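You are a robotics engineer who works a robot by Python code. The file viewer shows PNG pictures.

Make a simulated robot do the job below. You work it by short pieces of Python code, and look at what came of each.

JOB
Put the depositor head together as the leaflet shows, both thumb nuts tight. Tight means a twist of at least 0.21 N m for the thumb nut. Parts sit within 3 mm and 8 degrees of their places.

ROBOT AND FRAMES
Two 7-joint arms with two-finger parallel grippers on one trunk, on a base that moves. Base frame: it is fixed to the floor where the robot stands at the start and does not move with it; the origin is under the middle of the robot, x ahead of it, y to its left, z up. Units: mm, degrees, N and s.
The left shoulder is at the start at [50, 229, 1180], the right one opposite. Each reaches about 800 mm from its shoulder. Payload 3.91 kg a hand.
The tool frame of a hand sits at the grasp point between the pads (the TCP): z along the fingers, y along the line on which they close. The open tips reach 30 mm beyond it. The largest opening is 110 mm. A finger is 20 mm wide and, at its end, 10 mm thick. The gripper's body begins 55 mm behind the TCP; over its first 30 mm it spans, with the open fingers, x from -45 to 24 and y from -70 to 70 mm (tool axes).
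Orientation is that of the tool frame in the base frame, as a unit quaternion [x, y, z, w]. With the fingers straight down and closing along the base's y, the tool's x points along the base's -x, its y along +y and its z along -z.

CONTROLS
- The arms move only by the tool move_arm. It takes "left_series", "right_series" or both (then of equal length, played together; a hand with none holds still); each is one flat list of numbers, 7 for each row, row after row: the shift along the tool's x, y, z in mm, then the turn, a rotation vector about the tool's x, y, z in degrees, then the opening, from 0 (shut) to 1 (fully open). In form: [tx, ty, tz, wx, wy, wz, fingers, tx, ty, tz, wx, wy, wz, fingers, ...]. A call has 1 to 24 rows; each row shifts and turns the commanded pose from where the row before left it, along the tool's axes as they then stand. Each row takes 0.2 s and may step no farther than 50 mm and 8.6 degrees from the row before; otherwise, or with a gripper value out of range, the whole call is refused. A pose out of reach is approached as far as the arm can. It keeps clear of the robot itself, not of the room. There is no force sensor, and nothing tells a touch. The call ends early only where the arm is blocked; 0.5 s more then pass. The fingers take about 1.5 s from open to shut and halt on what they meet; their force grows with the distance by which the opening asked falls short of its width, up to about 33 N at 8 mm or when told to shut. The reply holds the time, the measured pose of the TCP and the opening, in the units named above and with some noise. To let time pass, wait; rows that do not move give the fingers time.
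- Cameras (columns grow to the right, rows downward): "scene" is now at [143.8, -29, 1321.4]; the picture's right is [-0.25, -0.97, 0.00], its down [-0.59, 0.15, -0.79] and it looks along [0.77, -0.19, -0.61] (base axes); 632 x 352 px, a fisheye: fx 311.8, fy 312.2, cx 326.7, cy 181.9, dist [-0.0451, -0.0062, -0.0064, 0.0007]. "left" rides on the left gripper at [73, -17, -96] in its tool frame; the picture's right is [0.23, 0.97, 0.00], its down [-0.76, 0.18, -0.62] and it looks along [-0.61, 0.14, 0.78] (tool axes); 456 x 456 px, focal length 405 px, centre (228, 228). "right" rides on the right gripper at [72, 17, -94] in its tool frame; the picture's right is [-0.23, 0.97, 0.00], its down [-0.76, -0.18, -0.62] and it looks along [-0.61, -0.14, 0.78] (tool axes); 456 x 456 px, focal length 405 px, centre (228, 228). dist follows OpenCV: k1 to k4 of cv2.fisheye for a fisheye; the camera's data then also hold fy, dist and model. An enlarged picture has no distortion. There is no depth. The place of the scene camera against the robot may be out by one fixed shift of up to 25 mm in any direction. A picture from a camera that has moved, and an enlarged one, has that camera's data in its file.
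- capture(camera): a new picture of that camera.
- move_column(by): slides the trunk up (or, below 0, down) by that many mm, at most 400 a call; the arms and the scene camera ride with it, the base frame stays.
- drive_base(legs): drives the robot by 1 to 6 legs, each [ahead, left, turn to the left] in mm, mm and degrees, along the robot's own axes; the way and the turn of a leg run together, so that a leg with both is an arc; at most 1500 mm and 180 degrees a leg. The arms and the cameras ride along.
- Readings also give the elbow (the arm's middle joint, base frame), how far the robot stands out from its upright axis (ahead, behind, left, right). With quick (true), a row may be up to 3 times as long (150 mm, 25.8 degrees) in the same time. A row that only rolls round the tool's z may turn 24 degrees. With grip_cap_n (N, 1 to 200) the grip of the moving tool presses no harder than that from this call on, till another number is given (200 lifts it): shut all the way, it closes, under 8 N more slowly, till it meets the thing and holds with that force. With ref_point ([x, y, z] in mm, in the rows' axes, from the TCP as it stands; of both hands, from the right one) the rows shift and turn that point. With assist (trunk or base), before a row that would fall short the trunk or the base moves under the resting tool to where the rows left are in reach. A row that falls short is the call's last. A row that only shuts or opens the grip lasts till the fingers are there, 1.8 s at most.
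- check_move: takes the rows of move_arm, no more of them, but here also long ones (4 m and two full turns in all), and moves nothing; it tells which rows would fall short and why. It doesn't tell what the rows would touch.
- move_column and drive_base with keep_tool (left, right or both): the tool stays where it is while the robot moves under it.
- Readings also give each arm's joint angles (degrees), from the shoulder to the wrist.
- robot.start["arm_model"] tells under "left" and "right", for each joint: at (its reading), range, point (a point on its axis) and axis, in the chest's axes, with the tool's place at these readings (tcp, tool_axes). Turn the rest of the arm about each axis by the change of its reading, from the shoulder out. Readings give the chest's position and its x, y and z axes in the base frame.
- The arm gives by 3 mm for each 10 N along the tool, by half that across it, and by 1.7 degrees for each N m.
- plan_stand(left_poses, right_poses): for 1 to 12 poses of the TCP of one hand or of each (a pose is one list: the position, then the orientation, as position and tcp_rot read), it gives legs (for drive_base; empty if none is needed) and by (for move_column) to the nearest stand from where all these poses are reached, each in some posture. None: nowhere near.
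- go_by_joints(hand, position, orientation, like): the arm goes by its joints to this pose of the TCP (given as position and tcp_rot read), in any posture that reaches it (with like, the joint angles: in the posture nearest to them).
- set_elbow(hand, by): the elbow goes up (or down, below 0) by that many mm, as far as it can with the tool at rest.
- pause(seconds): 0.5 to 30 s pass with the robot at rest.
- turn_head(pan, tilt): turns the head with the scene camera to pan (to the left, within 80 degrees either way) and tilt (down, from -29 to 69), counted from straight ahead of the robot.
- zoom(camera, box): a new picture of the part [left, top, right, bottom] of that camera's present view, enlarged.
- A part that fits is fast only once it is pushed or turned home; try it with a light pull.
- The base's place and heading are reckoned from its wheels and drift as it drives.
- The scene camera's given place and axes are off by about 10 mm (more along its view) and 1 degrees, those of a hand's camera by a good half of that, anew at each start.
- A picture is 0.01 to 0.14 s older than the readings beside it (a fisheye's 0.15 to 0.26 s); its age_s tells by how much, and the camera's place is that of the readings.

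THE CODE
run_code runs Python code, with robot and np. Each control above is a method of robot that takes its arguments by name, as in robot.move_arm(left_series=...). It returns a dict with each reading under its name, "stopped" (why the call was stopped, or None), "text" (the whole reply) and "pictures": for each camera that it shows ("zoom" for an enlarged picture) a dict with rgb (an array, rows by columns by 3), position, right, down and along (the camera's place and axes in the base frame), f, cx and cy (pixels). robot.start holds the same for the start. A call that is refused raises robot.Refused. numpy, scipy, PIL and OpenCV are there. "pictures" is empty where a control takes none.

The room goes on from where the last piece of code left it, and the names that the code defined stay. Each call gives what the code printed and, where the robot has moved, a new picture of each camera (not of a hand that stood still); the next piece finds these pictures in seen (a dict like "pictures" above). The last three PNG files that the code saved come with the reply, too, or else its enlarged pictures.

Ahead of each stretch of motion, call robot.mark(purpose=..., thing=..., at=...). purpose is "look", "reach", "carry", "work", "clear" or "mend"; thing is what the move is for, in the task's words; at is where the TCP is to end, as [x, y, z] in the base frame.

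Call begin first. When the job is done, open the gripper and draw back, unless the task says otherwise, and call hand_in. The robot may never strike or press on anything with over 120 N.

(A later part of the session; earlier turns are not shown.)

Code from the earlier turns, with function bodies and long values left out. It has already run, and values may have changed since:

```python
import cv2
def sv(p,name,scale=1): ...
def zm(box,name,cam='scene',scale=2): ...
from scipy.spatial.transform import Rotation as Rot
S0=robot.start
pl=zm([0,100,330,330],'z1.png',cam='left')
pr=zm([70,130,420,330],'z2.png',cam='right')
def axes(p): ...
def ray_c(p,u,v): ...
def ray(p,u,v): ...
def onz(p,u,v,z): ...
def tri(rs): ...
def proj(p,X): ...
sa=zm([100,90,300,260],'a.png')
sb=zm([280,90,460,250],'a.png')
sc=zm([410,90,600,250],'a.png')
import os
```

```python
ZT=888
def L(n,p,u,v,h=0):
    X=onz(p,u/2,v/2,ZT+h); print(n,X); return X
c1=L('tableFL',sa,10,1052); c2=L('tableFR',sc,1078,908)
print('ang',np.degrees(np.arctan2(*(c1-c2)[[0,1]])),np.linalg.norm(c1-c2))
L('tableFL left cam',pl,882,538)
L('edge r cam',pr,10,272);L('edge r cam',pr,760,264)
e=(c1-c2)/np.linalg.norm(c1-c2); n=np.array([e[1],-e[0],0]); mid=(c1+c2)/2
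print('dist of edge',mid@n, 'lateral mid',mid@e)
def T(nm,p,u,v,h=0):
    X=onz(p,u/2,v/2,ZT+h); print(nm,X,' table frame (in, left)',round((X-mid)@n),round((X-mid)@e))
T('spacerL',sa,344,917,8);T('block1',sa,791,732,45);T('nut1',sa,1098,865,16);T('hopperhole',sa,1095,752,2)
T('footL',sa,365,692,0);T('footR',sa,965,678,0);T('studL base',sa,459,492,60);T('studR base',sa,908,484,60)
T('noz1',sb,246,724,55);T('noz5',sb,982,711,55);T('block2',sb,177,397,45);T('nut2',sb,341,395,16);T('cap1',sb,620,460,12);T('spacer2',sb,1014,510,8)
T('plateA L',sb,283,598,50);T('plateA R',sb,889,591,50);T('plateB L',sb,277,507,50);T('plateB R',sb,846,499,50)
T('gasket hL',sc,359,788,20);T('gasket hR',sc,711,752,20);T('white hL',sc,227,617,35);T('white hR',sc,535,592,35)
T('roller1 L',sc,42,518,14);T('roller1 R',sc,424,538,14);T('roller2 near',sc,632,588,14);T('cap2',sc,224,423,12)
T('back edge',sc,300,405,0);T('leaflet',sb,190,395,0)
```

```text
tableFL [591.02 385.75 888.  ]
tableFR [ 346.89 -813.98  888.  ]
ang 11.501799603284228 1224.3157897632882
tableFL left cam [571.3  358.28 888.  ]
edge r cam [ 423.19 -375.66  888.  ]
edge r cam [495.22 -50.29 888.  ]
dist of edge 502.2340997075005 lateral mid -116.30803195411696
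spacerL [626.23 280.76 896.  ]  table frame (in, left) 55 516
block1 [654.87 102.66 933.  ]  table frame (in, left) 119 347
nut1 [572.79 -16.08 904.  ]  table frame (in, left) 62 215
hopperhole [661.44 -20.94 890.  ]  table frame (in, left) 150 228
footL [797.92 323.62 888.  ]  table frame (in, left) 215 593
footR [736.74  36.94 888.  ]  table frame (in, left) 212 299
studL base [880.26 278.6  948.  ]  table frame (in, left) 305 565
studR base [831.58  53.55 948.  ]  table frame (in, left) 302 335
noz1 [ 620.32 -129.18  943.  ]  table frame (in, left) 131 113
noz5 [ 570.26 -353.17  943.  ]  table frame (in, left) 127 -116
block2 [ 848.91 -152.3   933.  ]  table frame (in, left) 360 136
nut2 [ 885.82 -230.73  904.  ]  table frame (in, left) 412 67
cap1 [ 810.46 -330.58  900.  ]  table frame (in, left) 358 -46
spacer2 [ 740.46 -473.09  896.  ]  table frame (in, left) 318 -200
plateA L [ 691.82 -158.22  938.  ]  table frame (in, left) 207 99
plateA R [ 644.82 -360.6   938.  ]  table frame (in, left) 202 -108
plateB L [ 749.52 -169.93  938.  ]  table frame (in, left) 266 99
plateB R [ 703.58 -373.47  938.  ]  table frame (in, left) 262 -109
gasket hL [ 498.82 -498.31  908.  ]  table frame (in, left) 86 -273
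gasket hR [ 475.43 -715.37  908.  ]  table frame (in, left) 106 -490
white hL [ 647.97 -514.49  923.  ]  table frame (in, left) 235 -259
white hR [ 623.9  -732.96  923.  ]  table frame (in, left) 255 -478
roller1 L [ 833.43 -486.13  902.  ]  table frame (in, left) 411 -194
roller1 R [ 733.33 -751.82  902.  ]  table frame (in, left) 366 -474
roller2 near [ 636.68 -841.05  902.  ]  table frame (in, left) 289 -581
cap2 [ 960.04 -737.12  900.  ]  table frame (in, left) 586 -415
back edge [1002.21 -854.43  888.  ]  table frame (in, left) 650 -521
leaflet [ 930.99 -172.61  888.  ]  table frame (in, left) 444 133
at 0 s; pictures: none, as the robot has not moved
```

```python
def Rdown(yaw,tilt=0,lean=0):
    # yaw about base z; tilt about the tool's y; lean about tool's x
    return Rot.from_euler('z',yaw,degrees=True)*Rot.from_quat([0,1,0,0])*Rot.from_euler('y',tilt,degrees=True)*Rot.from_euler('x',lean,degrees=True)
for inn in [200,300,350,400,450,500,600]:
    P=mid+n*(inn-20)+e*0; P[2]=980
    r=robot.plan_stand(left_poses=[list(P)+list(Rdown(-12).as_quat())])
    print(inn,{k:v for k,v in r.items() if k not in('pictures',)})
```

```text
200 {'stopped': None, 'text': 'legs: [[150.0, -225.0, 0.0], [0.0, 0.0, -15.0]]\nby: 0.0', 'legs': [[150.0, -225.0, 0.0], [0.0, 0.0, -15.0]], 'by': 0.0}
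300 {'stopped': None, 'text': 'legs: [[150.0, -225.0, 0.0], [0.0, 0.0, -30.0]]\nby: 0.0', 'legs': [[150.0, -225.0, 0.0], [0.0, 0.0, -30.0]], 'by': 0.0}
350 {'stopped': None, 'text': 'legs: [[150.0, -150.0, 0.0], [0.0, 0.0, -60.0]]\nby: 0.0', 'legs': [[150.0, -150.0, 0.0], [0.0, 0.0, -60.0]], 'by': 0.0}
400 {'stopped': None, 'text': 'legs: [[150.0, -225.0, 0.0], [0.0, 0.0, -60.0]]\nby: 0.0', 'legs': [[150.0, -225.0, 0.0], [0.0, 0.0, -60.0]], 'by': 0.0}
450 {'stopped': None, 'text': 'legs: [[150.0, -225.0, 0.0], [0.0, 0.0, -90.0]]\nby: 0.0', 'legs': [[150.0, -225.0, 0.0], [0.0, 0.0, -90.0]], 'by': 0.0}
500 {'stopped': None, 'text': 'legs: [[150.0, -225.0, 0.0], [0.0, 0.0, -90.0]]\nby: 0.0', 'legs': [[150.0, -225.0, 0.0], [0.0, 0.0, -90.0]], 'by': 0.0}
600 {'stopped': None, 'text': 'legs: None\nby: None', 'legs': None, 'by': None}
at 0 s; pictures: scene
```

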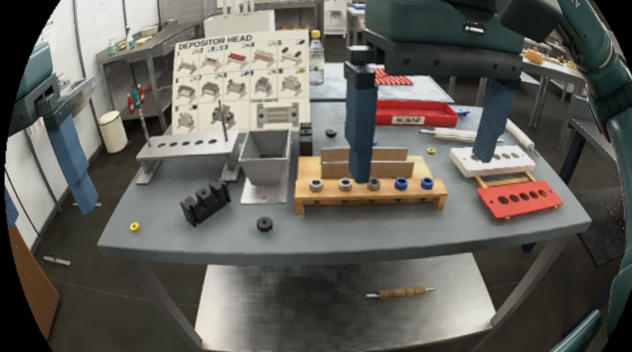

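```python
from scipy.optimize import least_squares
AM=robot.start['arm_model']
def fk(h,q,full=False):
    m=AM[h]; Rm=np.eye(3); t=np.zeros(3); pts=[]
    for i in range(7):
        a=np.array(m['axis'][i]);a=a/np.linalg.norm(a); p=np.array(m['point'][i])
        pts.append(Rm@p+t)
        Ri=cv2.Rodrigues(a*np.radians(q[i]-m['at'][i]))[0]
        t=Rm@(p-Ri@p)+t; Rm=Rm@Ri
    P=Rm@np.array(m['tcp'])+t; Rt=Rm@np.array(m['tool_axes']).T
    return (P,Rt,pts) if full else (P,Rt)
def ik(h,P,Rm,q0=None,marg=3):
    m=AM[h]; q0=np.array(m['at'] if q0 is None else q0,float); rg=np.array(m['range'])
    lo,hi=rg[:,0]+marg,rg[:,1]-marg
    def f(q):
        p,r=fk(h,q)
        return np.r_[p-P,200*cv2.Rodrigues(r@Rm.T)[0].ravel(),0.003*(q-q0)]
    s=least_squares(f,np.clip(q0,lo+.1,hi-.1),bounds=(lo,hi),max_nfev=60)
    return s.x,np.linalg.norm(s.fun[:6])
for h in ['left','right']:
    pts=np.array(AM[h]['point']); print(np.linalg.norm(pts[3]-pts[1]),np.linalg.norm(pts[5]-pts[3]))
    print(fk(h,S0[h+'_joint angles']))
for yaw in [0,90,-90,180]:
  for x in [500,560,600,630,650]:
    q,err=ik('left',np.array([x,229,-200]),Rdown(yaw).as_matrix(),q0=[70,20,-30,50,-30,80,-97+(yaw if yaw<180 else 180)]); print(yaw,x,q,round(err,1))
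```

```text
310.62910359462455 300.5860109852087
(array([311.06, 165.96,  43.03]), array([[-1., -0.,  0.],
       [-0.,  1., -0.],
       [-0., -0., -1.]]))
310.65596726926077 300.62955609853134
(array([ 311.12, -166.12,   31.52]), array([[-1.,  0.,  0.],
       [ 0.,  1.,  0.],
       [-0.,  0., -1.]]))
0 500 [  70.39   42.3   -63.79   92.68 -104.13  103.   -134.56] 0.0
0 560 [  77.38   34.89  -70.44   74.38 -103.38   98.81 -143.31] 0.0
0 600 [  85.33   28.87  -82.53   59.21  -96.18   92.38 -150.06] 0.0
0 630 [  86.99   21.65  -84.54   44.25  -95.06   91.03 -157.58] 0.0
0 650 [  88.18   14.43  -86.55   29.41  -93.47   89.94 -165.07] 0.0
90 500 [  72.31   42.96  -66.62   92.68 -102.56  101.43  -44.19] 0.0
90 560 [  79.11   35.36  -73.44   74.39 -101.36   97.31  -52.98] 0.0
90 600 [ 88.06  29.08 -88.15  59.21 -91.92  89.91 -59.89] 0.0
90 630 [ 88.11  21.74 -87.57  44.25 -92.46  89.95 -67.51] 0.0
90 650 [ 88.44  14.46 -87.59  29.43 -92.5   89.68 -75.05] 0.0
-90 500 [ 125.13   32.03 -144.    117.54 -105.96   49.15 -169.  ] 109.2
-90 560 [ 121.66   29.39 -144.    108.05 -108.66   44.81 -169.  ] 126.2
-90 600 [ 119.11   27.65 -144.    101.46 -110.59   41.5  -169.  ] 137.6
-90 630 [ 117.07   26.34 -144.     96.35 -112.13   38.8  -169.  ] 146.3
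-90 650 [ 115.64   25.46 -144.     92.85 -113.18   36.89 -169.  ] 152.2
180 500 [  72.78   43.12  -67.31   92.7  -102.19  101.06   45.91] 0.0
180 560 [  80.     35.58  -74.97   74.41 -100.34   96.55   37.18] 0.0
180 600 [ 88.96  29.1  -90.01  59.24 -90.51  89.1   30.15] 0.0
180 630 [ 88.58  21.77 -88.83  44.29 -91.38  89.51  22.52] 0.0
180 650 [ 88.73  14.5  -88.74  29.5  -91.42  89.4   14.99] 0.0
at 0 s; pictures: none, as the robot has not moved
```

```python
s1=zm([130,85,245,190],'z1.png');s2=zm([175,165,285,245],'z2.png');s3=zm([440,95,550,175],'z3.png')
```

```text
3.89 times; it has an f, cx and cy of its own
4.93 times; it has an f, cx and cy of its own
3.58 times; it has an f, cx and cy of its own
at 0 s; pictures: z1.png, z2.png, z3.png
```

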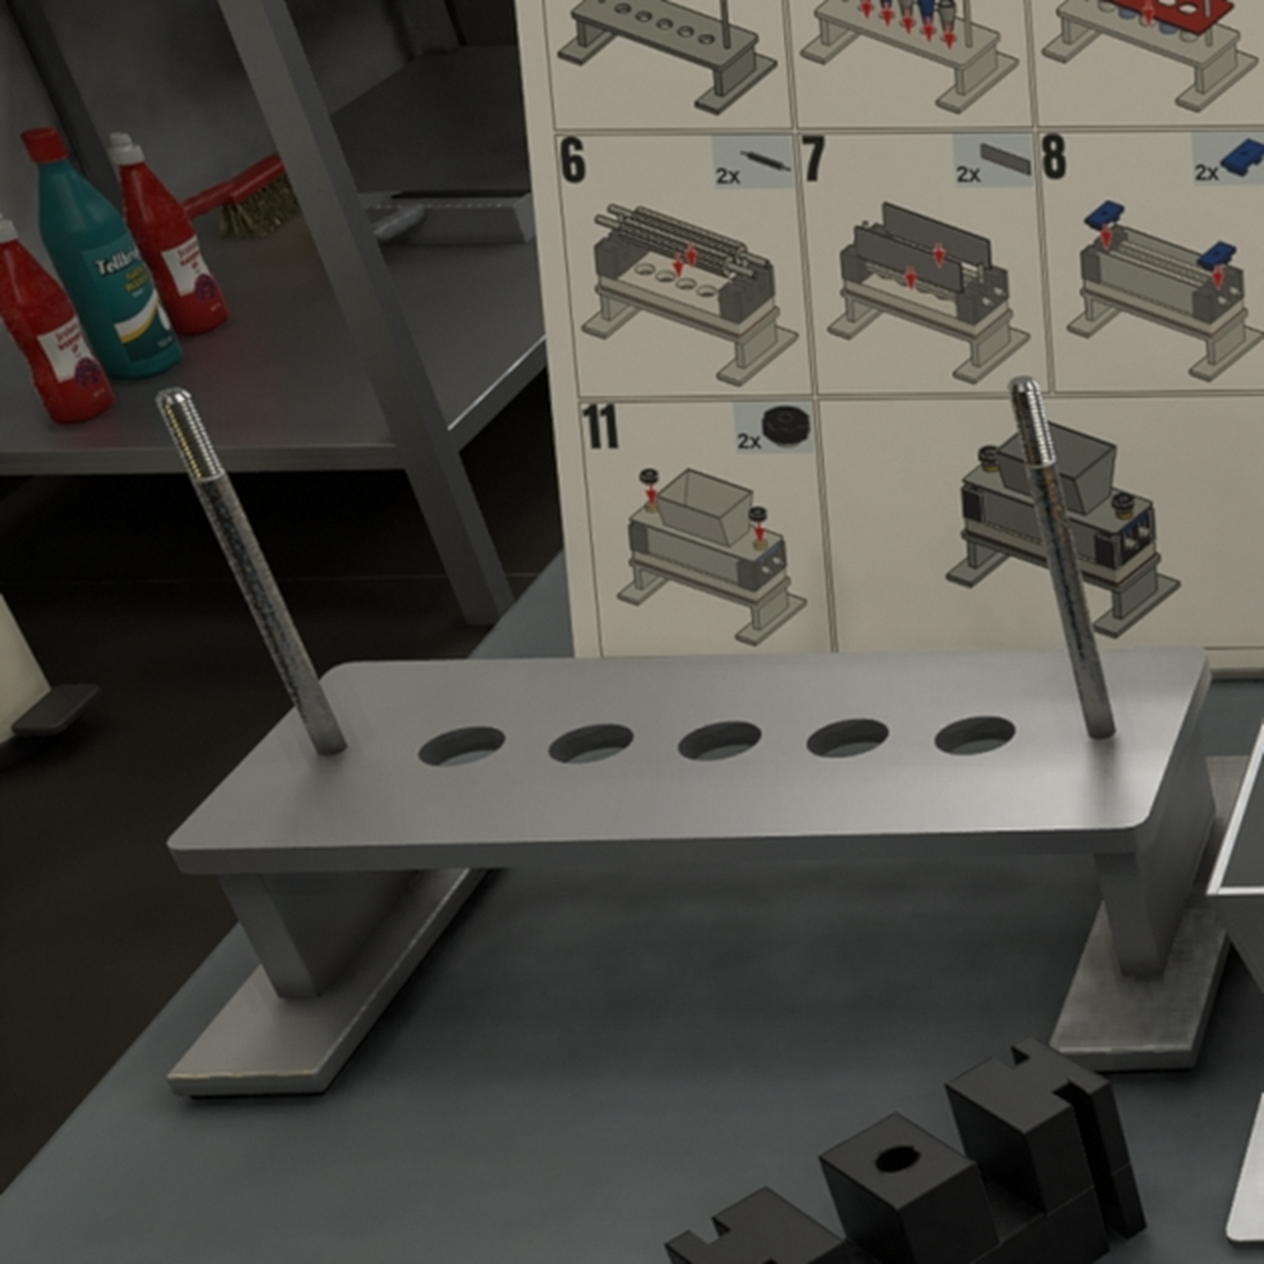

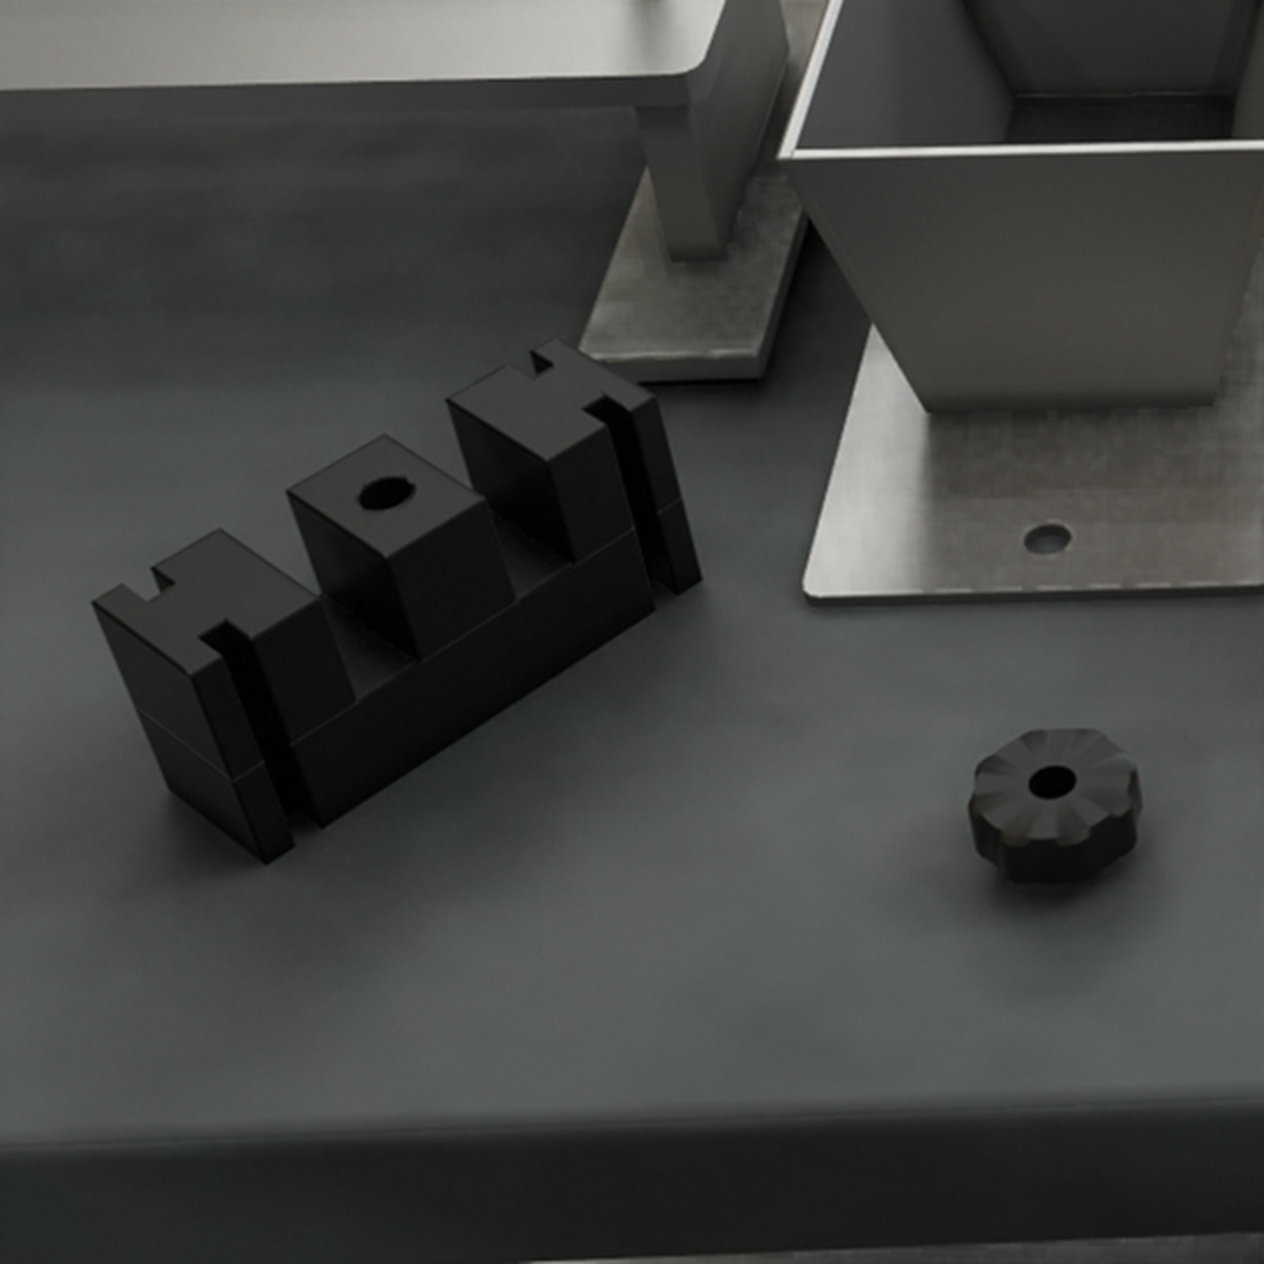

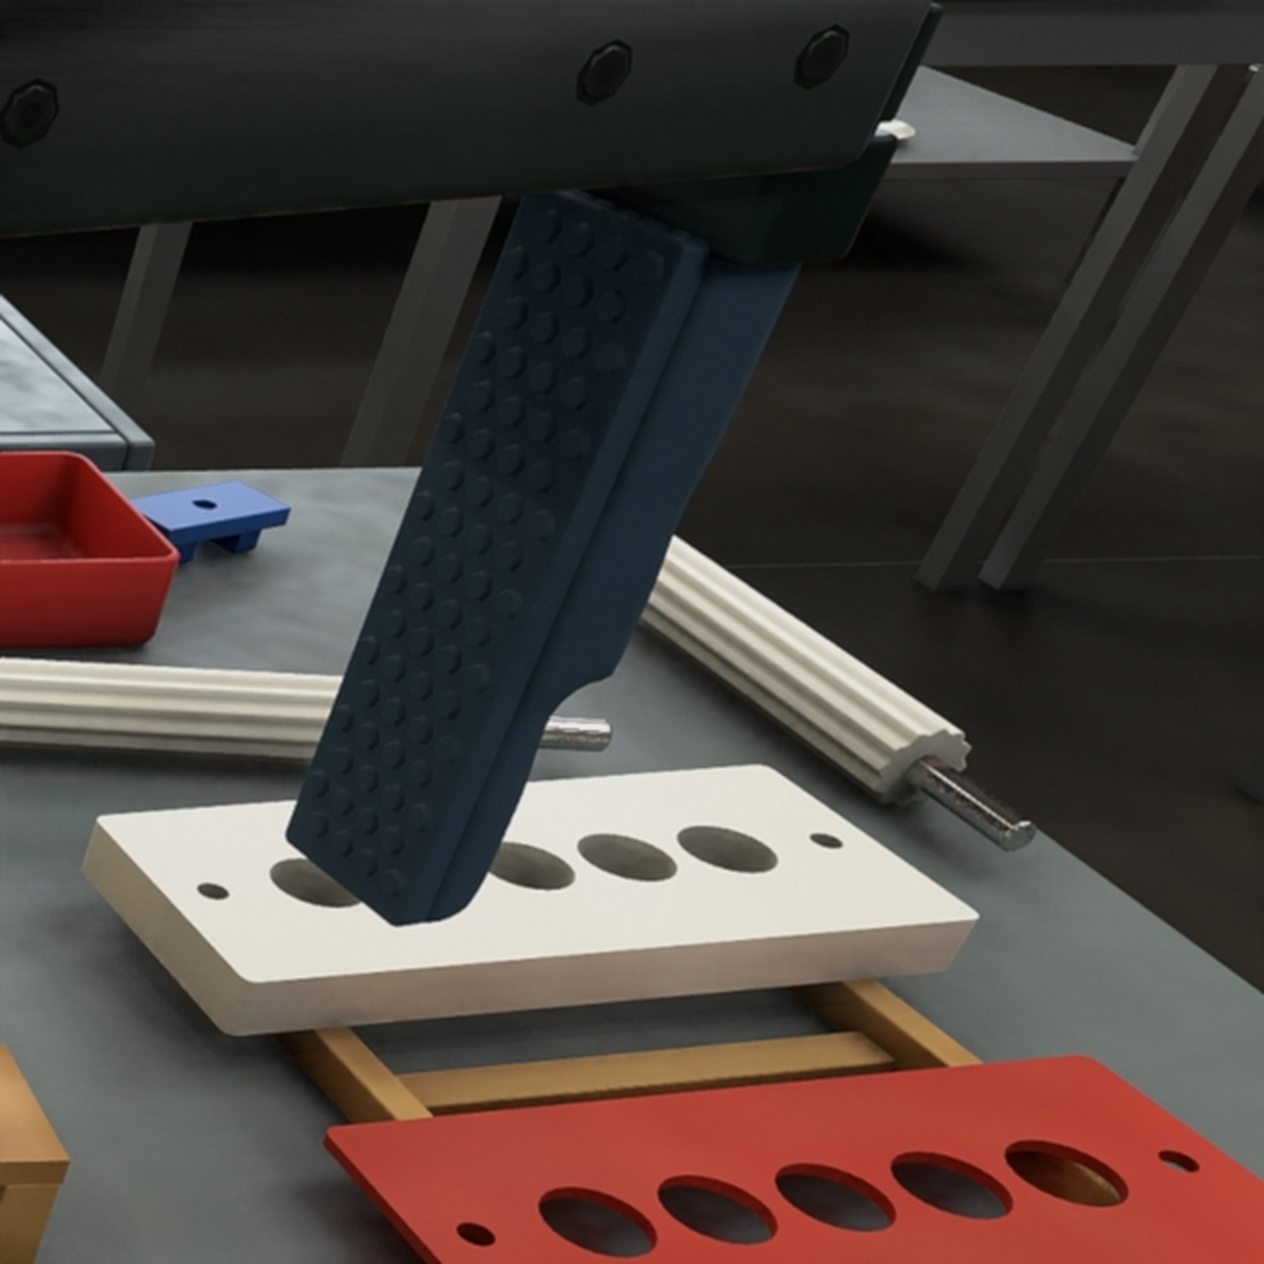

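```python
# keep some calibration pictures from this head pose first
K0={}
K0['finR']=zm([335,120,400,195],'z1.png');K0['finR2']=zm([455,95,525,175],'z2.png');K0['finL']=zm([40,150,110,225],'z3.png')
robot.mark(purpose='look',thing='room between the base and the bench',at=list(S0['left_position']))
r=robot.turn_head(pan=-12,tilt=66)
print(r['text'])
```

```text
7.56 times; it has an f, cx and cy of its own
5.78 times; it has an f, cx and cy of its own
3.26 times; it has an f, cx and cy of its own
time: 1.3
left_position: [310.6, 166.1, 1223.1]
left_tcp_rot: [-0.002, 1.0, -0.001, -0.001]
left_finger_gap: 109.8
left_joint angles: [114.6, 44.5, -69.7, 116.4, -54.9, 113.2, -97.3]
left_elbow: [260.1, 433.7, 1285.0]
right_position: [311.0, -166.8, 1211.3]
right_tcp_rot: [0.0, 1.0, 0.0, 0.001]
right_finger_gap: 110.0
right_joint angles: [108.7, 43.8, -64.6, 118.1, -57.2, 115.2, -94.9]
right_elbow: [268.8, -429.6, 1265.7]
trunk travel left (down, up): [-400.0, 103.0]
robot x, y, heading: [0.4, -2.6, 0.1]
stands out: [356.0, 295.0, 500.0, 499.0]
chest position: [0.4, 0.2, 1181.1]
chest axes: [[1.0, 0.0, 0.0], [0.0, 1.0, 0.0], [0.0, 0.0, 1.0]]
head pan, tilt: [-12.0, 66.0]
at 1 s; pictures: scene, z1.png, z2.png, z3.png
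```

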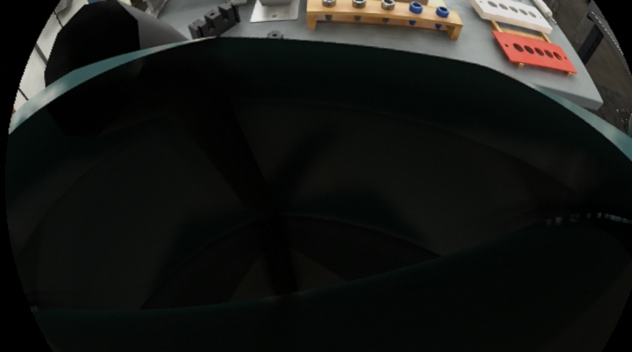

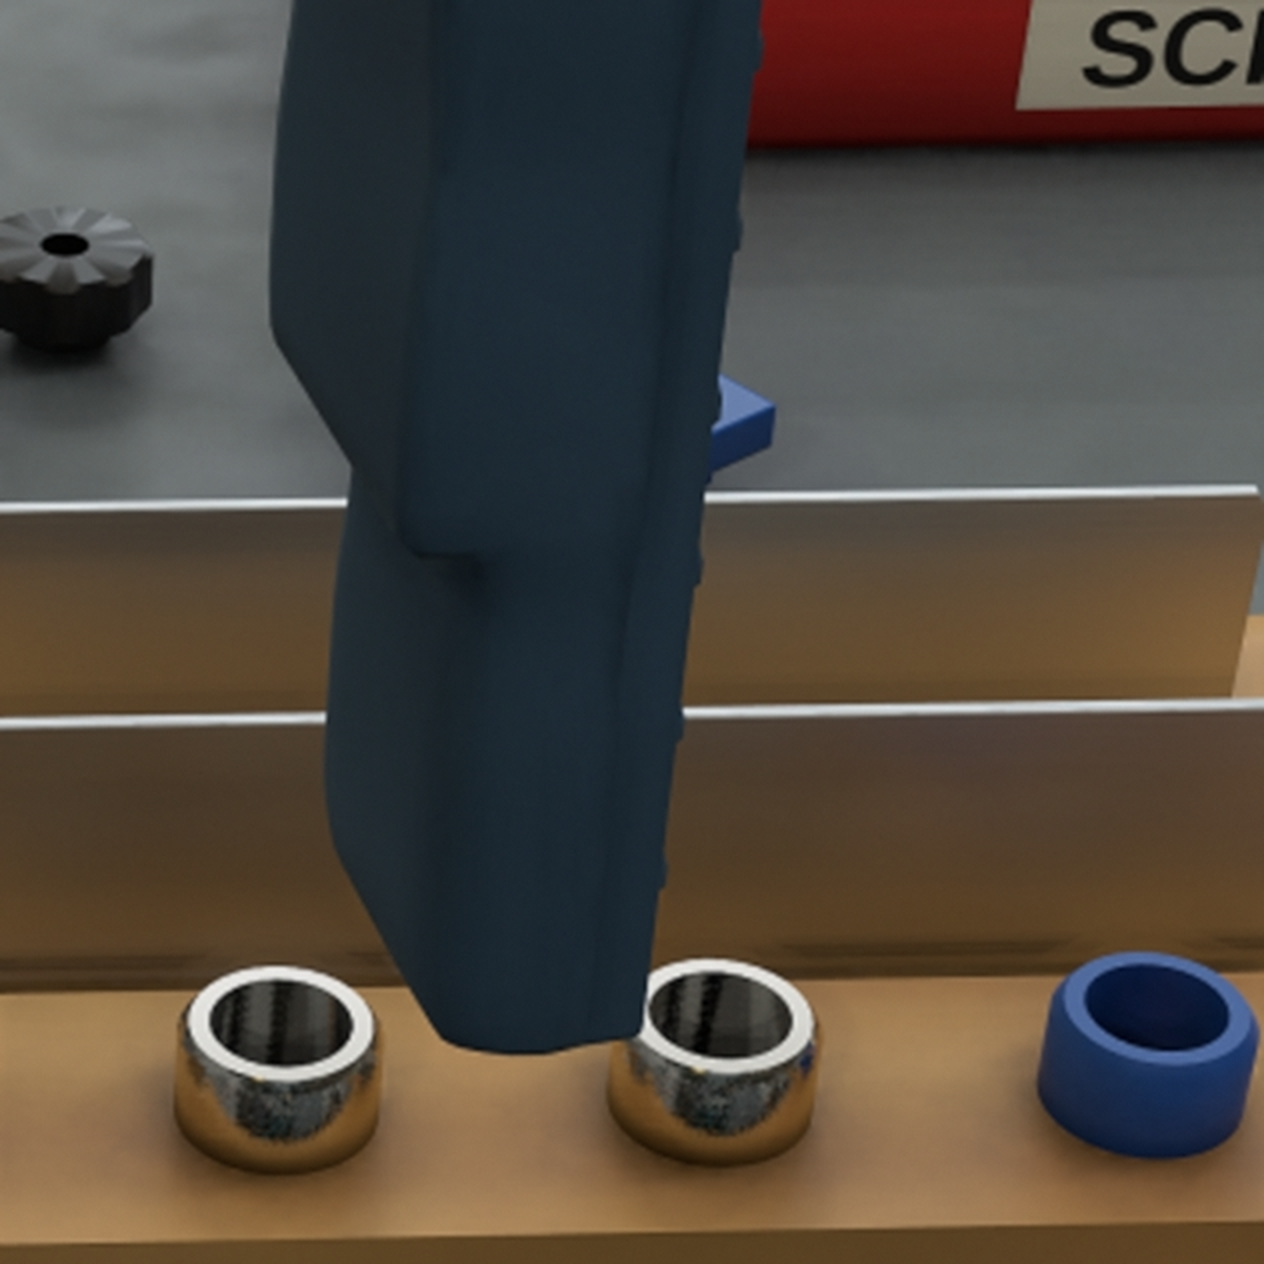

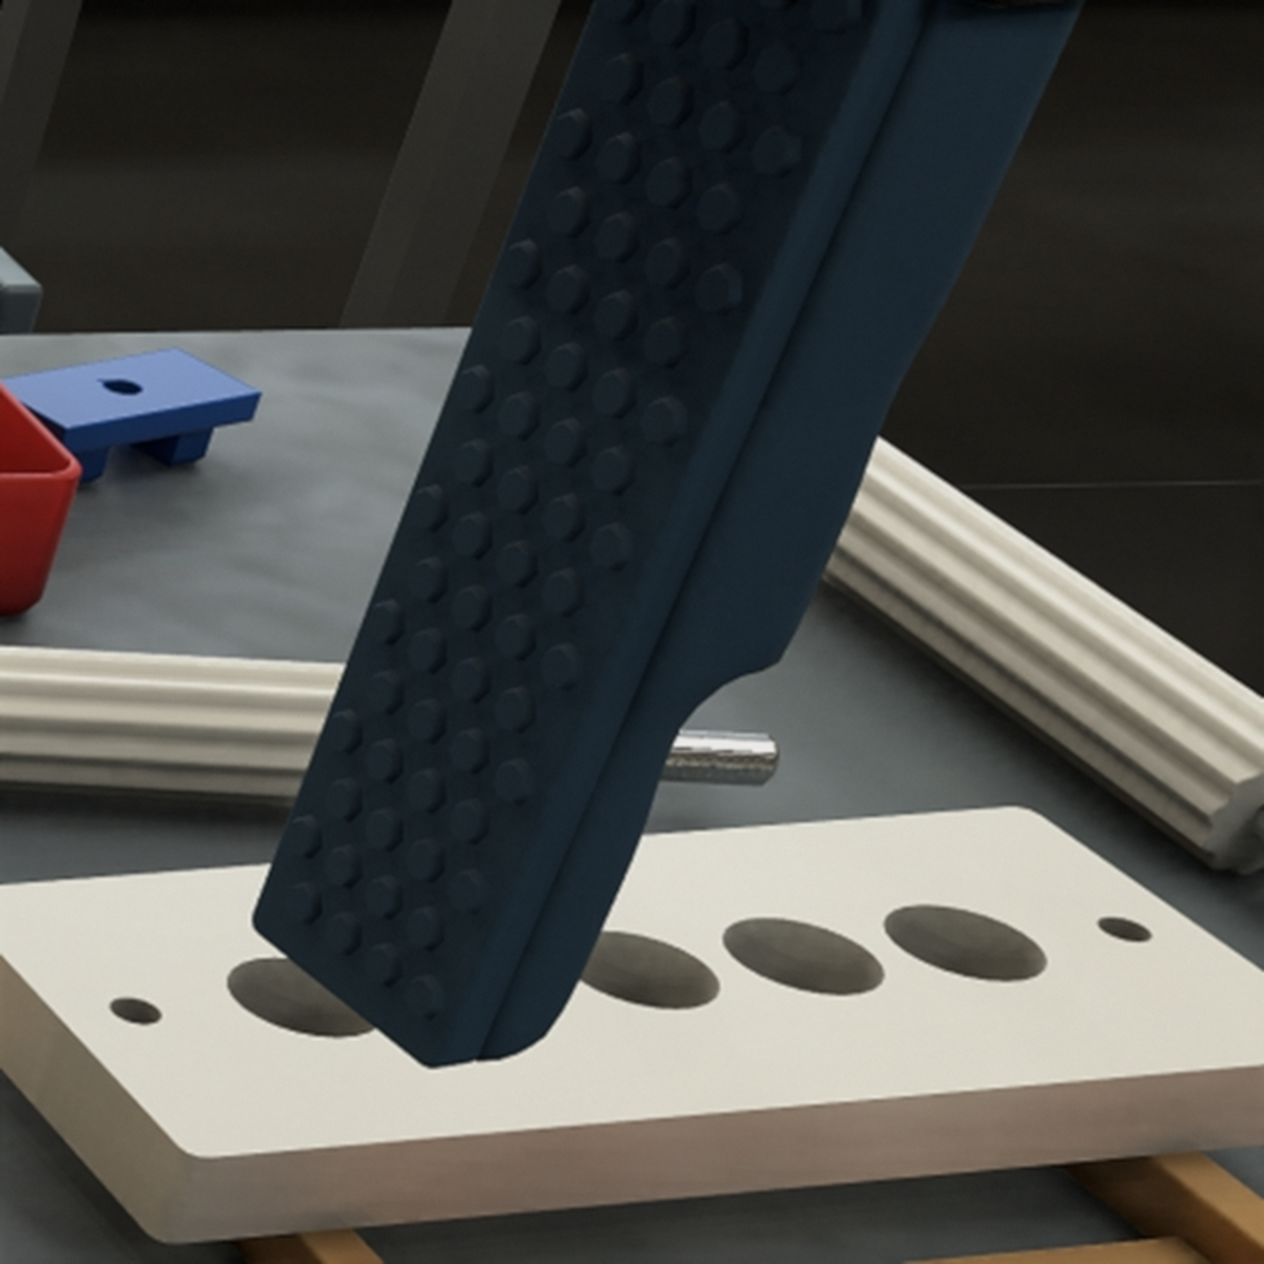

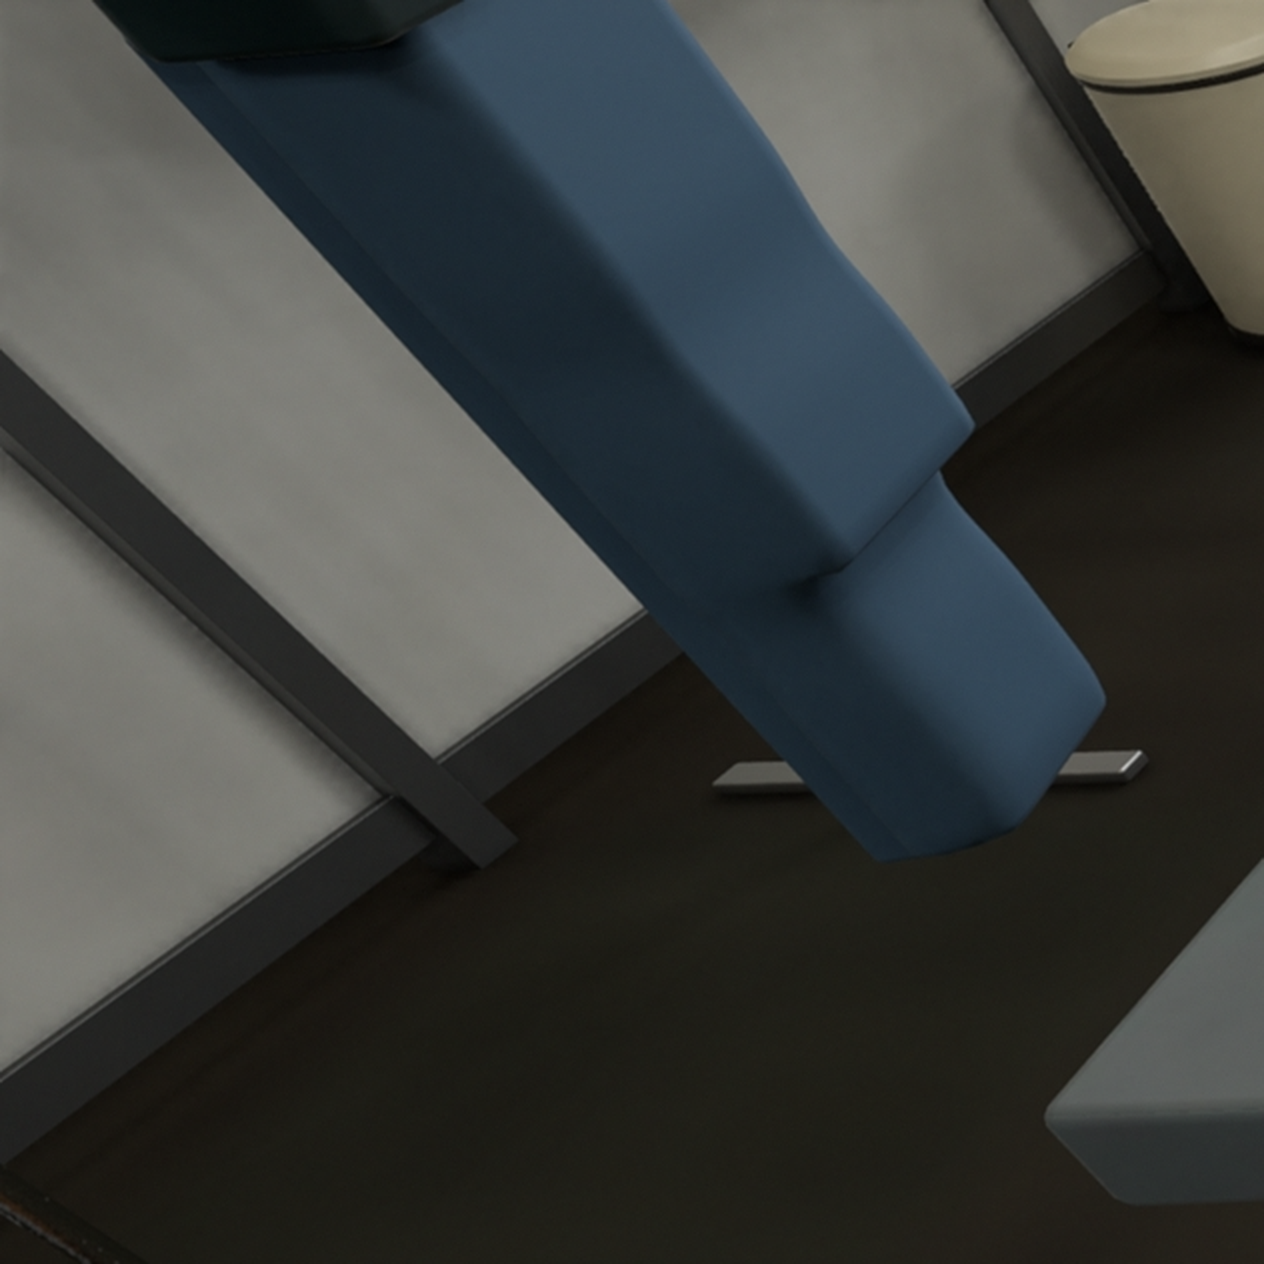

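```python
# bench edge from the two hand cameras
A_=onz(pl,882/2,538/2,ZT); B_=onz(pr,10/2,272/2,ZT); 
e=(A_-B_)/np.linalg.norm(A_-B_); n=np.array([e[1],-e[0],0]); print(np.degrees(np.arctan2(e[0],e[1])),A_@n,A_@e)
O=A_-600*e
def legs_end(legs):
    x=np.array([0.4,-2.6]);th=0.1
    for a,l,t in legs:
        c,s=np.cos(np.radians(th+t/2)),np.sin(np.radians(th+t/2))
        x=x+np.array([c*a-s*l,s*a+c*l]);th+=t
    return x,th
for lat in [500,400,300,100,-100,-300,-500]:
  for inn in [260,330]:
    P=O+n*inn+e*lat; P[2]=980
    P2=P-e*300
    r=robot.plan_stand(left_poses=[list(P)+list(Rdown(-12).as_quat())],right_poses=[list(P2)+list(Rdown(-12).as_quat())])
    if r['legs'] is None: print(lat,inn,None); continue
    x,th=legs_end(r['legs']); X=np.r_[x,0]-O
    print(lat,inn,r['legs'],r['by'],'in',round(X@n),'left',round(X@e),'head',round(th))
```

```text
11.409170527580367 489.14143918501094 464.2099336174695
500 260 [[225.0, 150.0, 0.0], [0.0, 0.0, -15.0]] 0.0 in -298 left 325 head -15
500 330 None
400 260 [[225.0, 150.0, 0.0], [0.0, 0.0, -15.0]] 0.0 in -298 left 325 head -15
400 330 None
300 260 [[150.0, -150.0, 0.0]] 0.0 in -311 left 16 head 0
300 330 None
100 260 [[150.0, -225.0, 0.0], [0.0, 0.0, -15.0]] 0.0 in -296 left -57 head -15
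100 330 None
-100 260 [[150.0, -225.0, 0.0], [0.0, 0.0, -15.0]] 0.0 in -296 left -57 head -15
-100 330 None
-300 260 None
-300 330 None
-500 260 None
-500 330 None
at 1 s; pictures: scene
```

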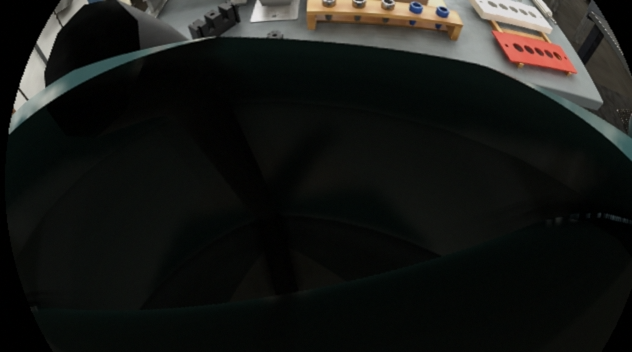

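```python
res=set()
for lat in [600,450,300,150,0,-150,-300,-450]:
  for inn in [380,460]:
   for h in ['left','right']:
    P=O+n*inn+e*lat; P[2]=980
    r=robot.plan_stand(**{h+'_poses':[list(P)+list(Rdown(-12+(90 if h=='left' else -90)).as_quat())]})
    if r['legs'] is None: continue
    x,th=legs_end(r['legs']); X=np.r_[x,0]-O
    res.add((round(X@n),round(X@e),round(th)))
print(sorted(res))
```

```text
[(-326, 90, 60), (-311, 16, -90), (-311, 16, -60), (-298, 325, -90), (-298, 325, -60), (-298, 325, 30), (-298, 325, 60), (-296, -57, -90), (-296, -57, -60), (-296, -57, 30), (-296, -57, 60), (-284, 634, -90), (-284, 634, 30), (-108, 899, 0), (-35, 914, 0), (854, -818, 0)]
at 1 s; pictures: scene
```

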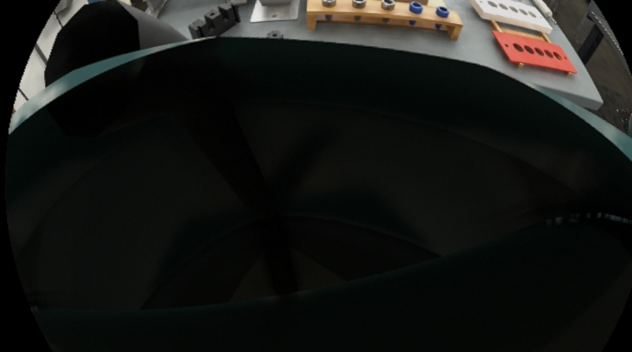

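```python
import time
t=time.time()
for i in range(4):
    r=robot.capture(camera='left')
    print(r.keys() if i==0 else '', r['text'][:300], r['pictures']['left']['position'], repr(r['pictures']['left']['right'].tolist()))
print(time.time()-t)
def chestT(inn,left,phi,z=1181):
    return np.array([inn,left,z]),Rot.from_euler('z',phi,degrees=True).as_matrix()
def test(st,pts):
    c,Rc=chestT(*st)
    for nm,P,yaw in pts:
        q,err=ik('left',Rc.T@(np.array(P)-c),Rc.T@Rdown(yaw).as_matrix(),q0=[85,35,-80,75,-95,92,-50 if yaw<200 else 100])
        print(nm,q.round(),round(err,1))
test((-300,130,-20),[('noz1',[130,113,970],90),('noz5',[130,-116,970],90),('hole1',[300,520,985],90),('hole5',[300,380,985],90),('studL',[300,560,1100],90),('studL',[300,560,1100],270),('block2',[360,136,940],0),('plateB',[265,0,950],90)])
```

```text
dict_keys(['stopped', 'text', 'taken', 'pictures']) taken [ 238.6  149.7 1318.3] [-0.2292, 0.9734, -0.0025]
 taken [ 238.6  149.7 1318.3] [-0.2292, 0.9734, -0.0025]
 taken [ 238.6  149.7 1318.3] [-0.2292, 0.9734, -0.0025]
 taken [ 238.6  149.7 1318.3] [-0.2292, 0.9734, -0.0025]
1.1743462085723877
noz1 [ 82.  39. -85. 112. -95.  93.   2.] 0.0
noz5 [ 89.  -4. -93.  64. -90.  87.  -2.] 0.0
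hole1 [ 84.  78. -83.  74. -91.  90. -74.] 0.0
hole5 [ 80.  67. -78.  85. -94.  93. -53.] 0.0
studL [107.  76. -91.  64. -93. 106. -83.] 0.0
studL [107.  76. -91.  64. -93. 106.  97.] 0.0
block2 [  86.   25.  -92.   50.  -90.   84. -135.] 0.0
plateB [ 86.  12. -90.  59. -93.  87. -23.] 0.0
at 1 s; pictures: none, as the robot has not moved
```

```python
def leg_to(cur,tgt):
    x,y,th=cur; X,Y,TH=tgt
    d=Rot.from_euler('z',-th,degrees=True).apply([X-x,Y-y,0])[:2]; t=np.radians(TH-th)
    if abs(t)<1e-6: return [float(d[0]),float(d[1]),0.]
    V=np.array([[np.sin(t),-(1-np.cos(t))],[1-np.cos(t),np.sin(t)]])/t
    a=np.linalg.solve(V,d); return [float(a[0]),float(a[1]),float(TH-th)]
TH0=-11.4
P=O+n*(-302)+e*130
lg=leg_to([0.4,-2.6,0.1],[P[0],P[1],TH0-20]); print(P,lg)
noz1=O+n*130+e*113
robot.mark(purpose='reach',thing='first steel nozzle',at=[float(noz1[0]),float(noz1[1]),1060.])
robot.turn_head(pan=32,tilt=36)
r=robot.drive_base(legs=[lg]); print(r['text']); R_=r
```

```text
[182.3  -42.69 888.  ] [188.33360659724804, 10.593301867162658, -31.5]
time: 5.0
left_position: [532.7, -60.6, 1223.1]
left_tcp_rot: [0.27, 0.963, 0.0, -0.001]
left_finger_gap: 109.8
left_joint angles: [114.6, 44.5, -69.7, 116.4, -54.9, 113.2, -97.3]
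left_elbow: [626.6, 191.6, 1284.7]
right_position: [359.5, -344.4, 1212.7]
right_tcp_rot: [0.27, 0.963, 0.0, 0.0]
right_finger_gap: 110.0
right_joint angles: [108.7, 43.8, -64.6, 118.1, -57.2, 115.2, -94.9]
right_elbow: [188.2, -547.7, 1263.7]
trunk travel left (down, up): [-400.0, 103.0]
robot x, y, heading: [179.6, -43.6, -31.5]
stands out: [356.0, 295.0, 500.0, 499.0]
chest position: [181.3, -39.3, 1179.6]
chest axes: [[0.853, -0.5219, -0.0001], [0.5219, 0.853, -0.0001], [0.0002, 0.0, 1.0]]
head pan, tilt: [31.9, 35.9]
at 5 s; pictures: scene, right, left
```

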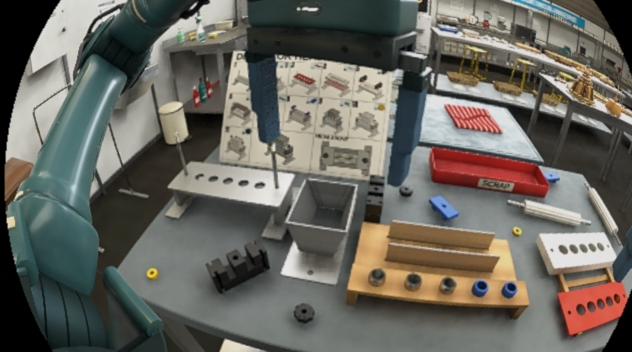

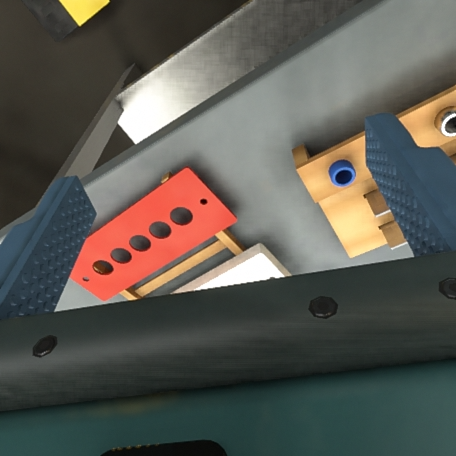

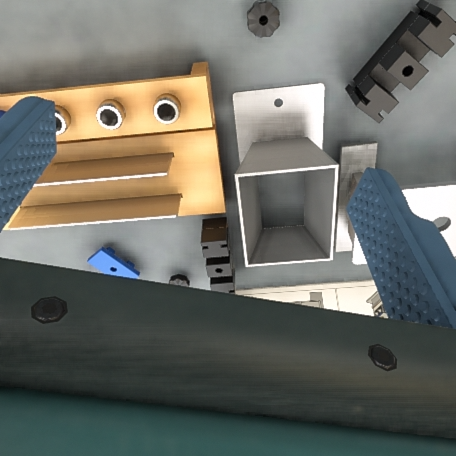

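```python
lib=r'''
import numpy as np, cv2, pickle
from PIL import Image, ImageDraw
from scipy.spatial.transform import Rotation as Rot, Slerp
from scipy.optimize import least_squares
from scipy import ndimage as ndi
def Rz(d): return Rot.from_euler('z',d,degrees=True).as_matrix()
def rod(v): return cv2.Rodrigues(np.array(v,float))[0]
def st_RT(s):
    # world (odometry) -> table
    return Rz(s[2]),np.array([s[0],s[1],0.])
def W2T(X,sid=None):
    R,t=st_RT(ST[SID if sid is None else sid]); return np.array(X,float)@R.T+t
def T2W(X,sid=None):
    R,t=st_RT(ST[SID if sid is None else sid]); return (np.array(X,float)-t)@R
def campose(cam,pn,Rn,sid,cal=None,st=None):
    c=(cal or CAL)[cam]; R,t=st_RT((st or ST)[sid])
    return R@(pn+Rn@c[3:])+t, R@Rn@rod(np.radians(c[:3]))
def tag(p,cam):
    p=dict(p); p['cam']=cam; p['sid']=SID; p['pn']=np.array(p['position'],float); p['Rn']=axes(p); return p
def cp(p):
    q={k:v for k,v in p.items()}; o,R=campose(p['cam'],p['pn'],p['Rn'],p['sid'])
    q['position']=o;q['right'],q['down'],q['along']=R.T; return q
def full(cam): return tag(robot.capture(camera=cam)['pictures'][cam],cam)
FULL={}
def refresh(cams=('scene','left')):
    for c in cams: FULL[c]=full(c)
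def zbox(cam,box):
    return tag(robot.zoom(camera=cam,box=[float(b) for b in box])['pictures']['zoom'],cam)
def grab(cam,X,half):
    p=cp(FULL[cam]); X=np.array(X,float); H,W=p['rgb'].shape[:2]
    if (X-p['position'])@p['along']<10: return None
    d=X-p['position']; d/=np.linalg.norm(d); a=np.cross(d,p['down']);a/=np.linalg.norm(a);b=np.cross(d,a)
    uv=proj(p,np.array([X,X+half*a,X-half*a,X+half*b,X-half*b]))
    c=uv[0]
    if not(0<c[0]<W and 0<c[1]<H): return None
    h=max(np.abs(uv-c).max(),30)
    return zbox(cam,[max(0,c[0]-h),max(0,c[1]-h),min(W,c[0]+h),min(H,c[1]+h)])
def plane_img(p,C,half,res,ax=(0,-1,0),ay=(-1,0,0),halfy=None):
    q=cp(p); nx=int(round(half/res)); ny=int(round((halfy or half)/res))
    gx,gy=np.meshgrid(np.arange(-nx,nx+1)*res,np.arange(-ny,ny+1)*res)
    X=np.array(C,float)+gx[...,None]*np.array(ax,float)+gy[...,None]*np.array(ay,float)
    uv=proj(q,X.reshape(-1,3)).reshape(gx.shape+(2,)).astype(np.float32)-PO
    return cv2.remap(np.ascontiguousarray(p['rgb']).astype(np.uint8),uv[...,0],uv[...,1],cv2.INTER_CUBIC)
PO=0.5
def enh(im,g=True):
    im=im.astype(float); lo,hi=np.percentile(im,0.5),np.percentile(im,99.7)
    x=np.clip((im-lo)/max(hi-lo,10),0,1)
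    return (255*x**(0.7 if g else 1)).astype(np.uint8)
TILES=[]
def fitcirc(p,C,r,search=3,dr=0.12,pol=0,label='',arc=None):
    C=np.array(C,float); half=r*(1+dr)+search+2; res=half/110
    im=plane_img(p,C,half,res); N=im.shape[0]//2
    g=ndi.gaussian_filter(np.sqrt(im.astype(float)+2),(1.5,1.5,0))
    gy,gx=np.gradient(g,axis=(0,1))
    th=np.radians(np.arange(0,360,5.)) if arc is None else np.radians(np.arange(arc[0],arc[1],3.))
    cs,sn=np.cos(th),np.sin(th)
    cap=np.percentile(np.hypot(gx,gy).sum(2),93)
    s=int(search/res); best=(-1e9,)
    off=np.arange(-s,s+1,2); ox,oy=[a.ravel() for a in np.meshgrid(off,off)]
    for rr in np.arange(r*(1-dr),r*(1+dr)+1e-6,res*1.5)/res:
        ix=np.rint(N+ox[:,None]+rr*cs).astype(int); iy=np.rint(N+oy[:,None]+rr*sn).astype(int)
        d=gx[iy,ix]*cs[:,None]+gy[iy,ix]*sn[:,None]; tg=np.abs(-gx[iy,ix]*sn[:,None]+gy[iy,ix]*cs[:,None]).sum(2)
        d=np.abs(d).sum(2) if pol==0 else pol*d.sum(2)
        sc=np.clip(d-0.5*tg,-cap*.3,cap).mean(1); k=sc.argmax()
        if sc[k]>best[0]: best=(sc[k],ox[k],oy[k],rr)
    x=np.array(best[1:],float)
    for w in (5,3):
        t=np.arange(-w,w+.01,.25); px=N+x[0]+(x[2]+t[None])*cs[:,None]; py=N+x[1]+(x[2]+t[None])*sn[:,None]
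        d=np.stack([ndi.map_coordinates(gx[...,c],[py,px],order=3)*cs[:,None]+ndi.map_coordinates(gy[...,c],[py,px],order=3)*sn[:,None] for c in range(3)],-1)
        d=np.abs(d).sum(2) if pol==0 else pol*d.sum(2)
        k=d.argmax(1); m=d.max(1); ok=(k>0)&(k<len(t)-1)&(m>0.15*np.percentile(m,75))
        if ok.sum()<8: break
        ex,ey=px[np.arange(len(k)),k][ok]-N,py[np.arange(len(k)),k][ok]-N
        x=least_squares(lambda a:np.hypot(ex-a[0],ey-a[1])-a[2],x,loss='cauchy',f_scale=0.8).x
    Cn=C+np.array([-x[1],-x[0],0])*res
    uv=proj(cp(p),Cn)[0]
    v=Image.fromarray(enh(im)); D=ImageDraw.Draw(v)
    for a in np.radians(np.arange(0,360,15)):
        u0,v0=N+x[0]+x[2]*np.cos(a),N+x[1]+x[2]*np.sin(a); D.ellipse([u0-1,v0-1,u0+1,v0+1],fill=(0,255,0))
    D.text((2,2),label+' r%.2f'%(x[2]*res),fill=(255,0,255)); TILES.append(v)
    return Cn,x[2]*res,uv
def montage(name='m.png',cols=5):
    if not TILES: return
    w=max(t.width for t in TILES);h=max(t.height for t in TILES); c=min(cols,len(TILES)); rws=-(-len(TILES)//c)
    M=Image.new('RGB',(w*c,h*rws))
    for i,t in enumerate(TILES): M.paste(t,((i%c)*w,(i//c)*h))
    M.save(name); TILES.clear()
def mkobs(p,nm,uv,rad=None,w=1.):
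    return dict(cam=p['cam'],sid=p['sid'],pn=p['pn'],Rn=p['Rn'],nm=nm,d=ray_c(p,*uv),w=w,rad=rad)
def circ(cam,nm,search=3,pol=0,dr=0.12,add=True,C=None,r=None,arc=None):
    C=F[nm] if C is None else np.array(C,float); r=RAD[nm] if r is None else r
    p=grab(cam,C,r*1.3+search+3)
    if p is None: print(nm,'not in view of',cam); return
    Cn,rr,uv=fitcirc(p,C,r,search,dr,pol,cam[0]+':'+nm,arc)
    if add: OBS.append(mkobs(p,nm,uv,rr/np.linalg.norm(Cn-cp(p)['position'])))
    print(cam,nm,Cn.round(2),'d',(Cn-C)[:2].round(2),'r %.2f'%rr)
    return Cn
def topview(cam,C,half,name=None,px=800,grid=10,halfy=None,marks=(),p=None):
    C=np.array(C,float); p=p or grab(cam,C,max(half,halfy or 0)*1.15); res=2*half/px
    im=Image.fromarray(enh(plane_img(p,C,half,res,halfy=halfy))); D=ImageDraw.Draw(im); nx,ny=im.width//2,im.height//2
    hy=halfy or half
    for l in np.arange(np.ceil((C[1]-half)/grid)*grid,C[1]+half,grid):
        u=nx-(l-C[1])/res; D.text((u-8,2),'%g'%l,fill=(0,255,0))
        for i in np.arange(np.ceil((C[0]-hy)/grid)*grid,C[0]+hy,grid):
            v=ny-(i-C[0])/res; D.line([u-2,v,u+2,v],fill=(0,255,0)); D.line([u,v-2,u,v+2],fill=(0,255,0))
    for i in np.arange(np.ceil((C[0]-hy)/grid)*grid,C[0]+hy,grid): D.text((2,ny-(i-C[0])/res-5),'%g'%i,fill=(0,255,0))
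    for m in marks:
        u,v=nx-(m[1]-C[1])/res,ny-(m[0]-C[0])/res; D.line([u-6,v,u+6,v],fill=(255,0,255));D.line([u,v-6,u,v+6],fill=(255,0,255))
    if name: im.save(name)
    else: TILES.append(im)
    return p,(lambda u,v: C+np.array([-(v-ny)*res,-(u-nx)*res,0]))
'''
open('lib1.py','w').write(lib); exec(lib)
CAL={c:np.zeros(6) for c in['scene','left','right']}
th=np.degrees(np.arctan2(e[0],e[1])); t=-Rz(th)@np.array([O[0],O[1],0])
ST={0:np.array([t[0],t[1],th])}; ST[1]=ST[0].copy(); SID=1
F={};RAD={};OBS=[]
refresh(('scene','left','right'))
for c in FULL: print(c,cp(FULL[c])['position'])
topview('left',[200,180,890],220,'a.png',px=900,grid=20,p=FULL['left'])
topview('scene',[250,150,890],450,'b.png',px=1200,grid=50,halfy=300,p=FULL['scene'])
```

```text
scene [-159.23  146.97 1325.2 ]
left [ -27.46  191.11 1319.4 ]
right [-130.15  -89.65 1305.  ]
at 5 s; pictures: a.png, b.png
```

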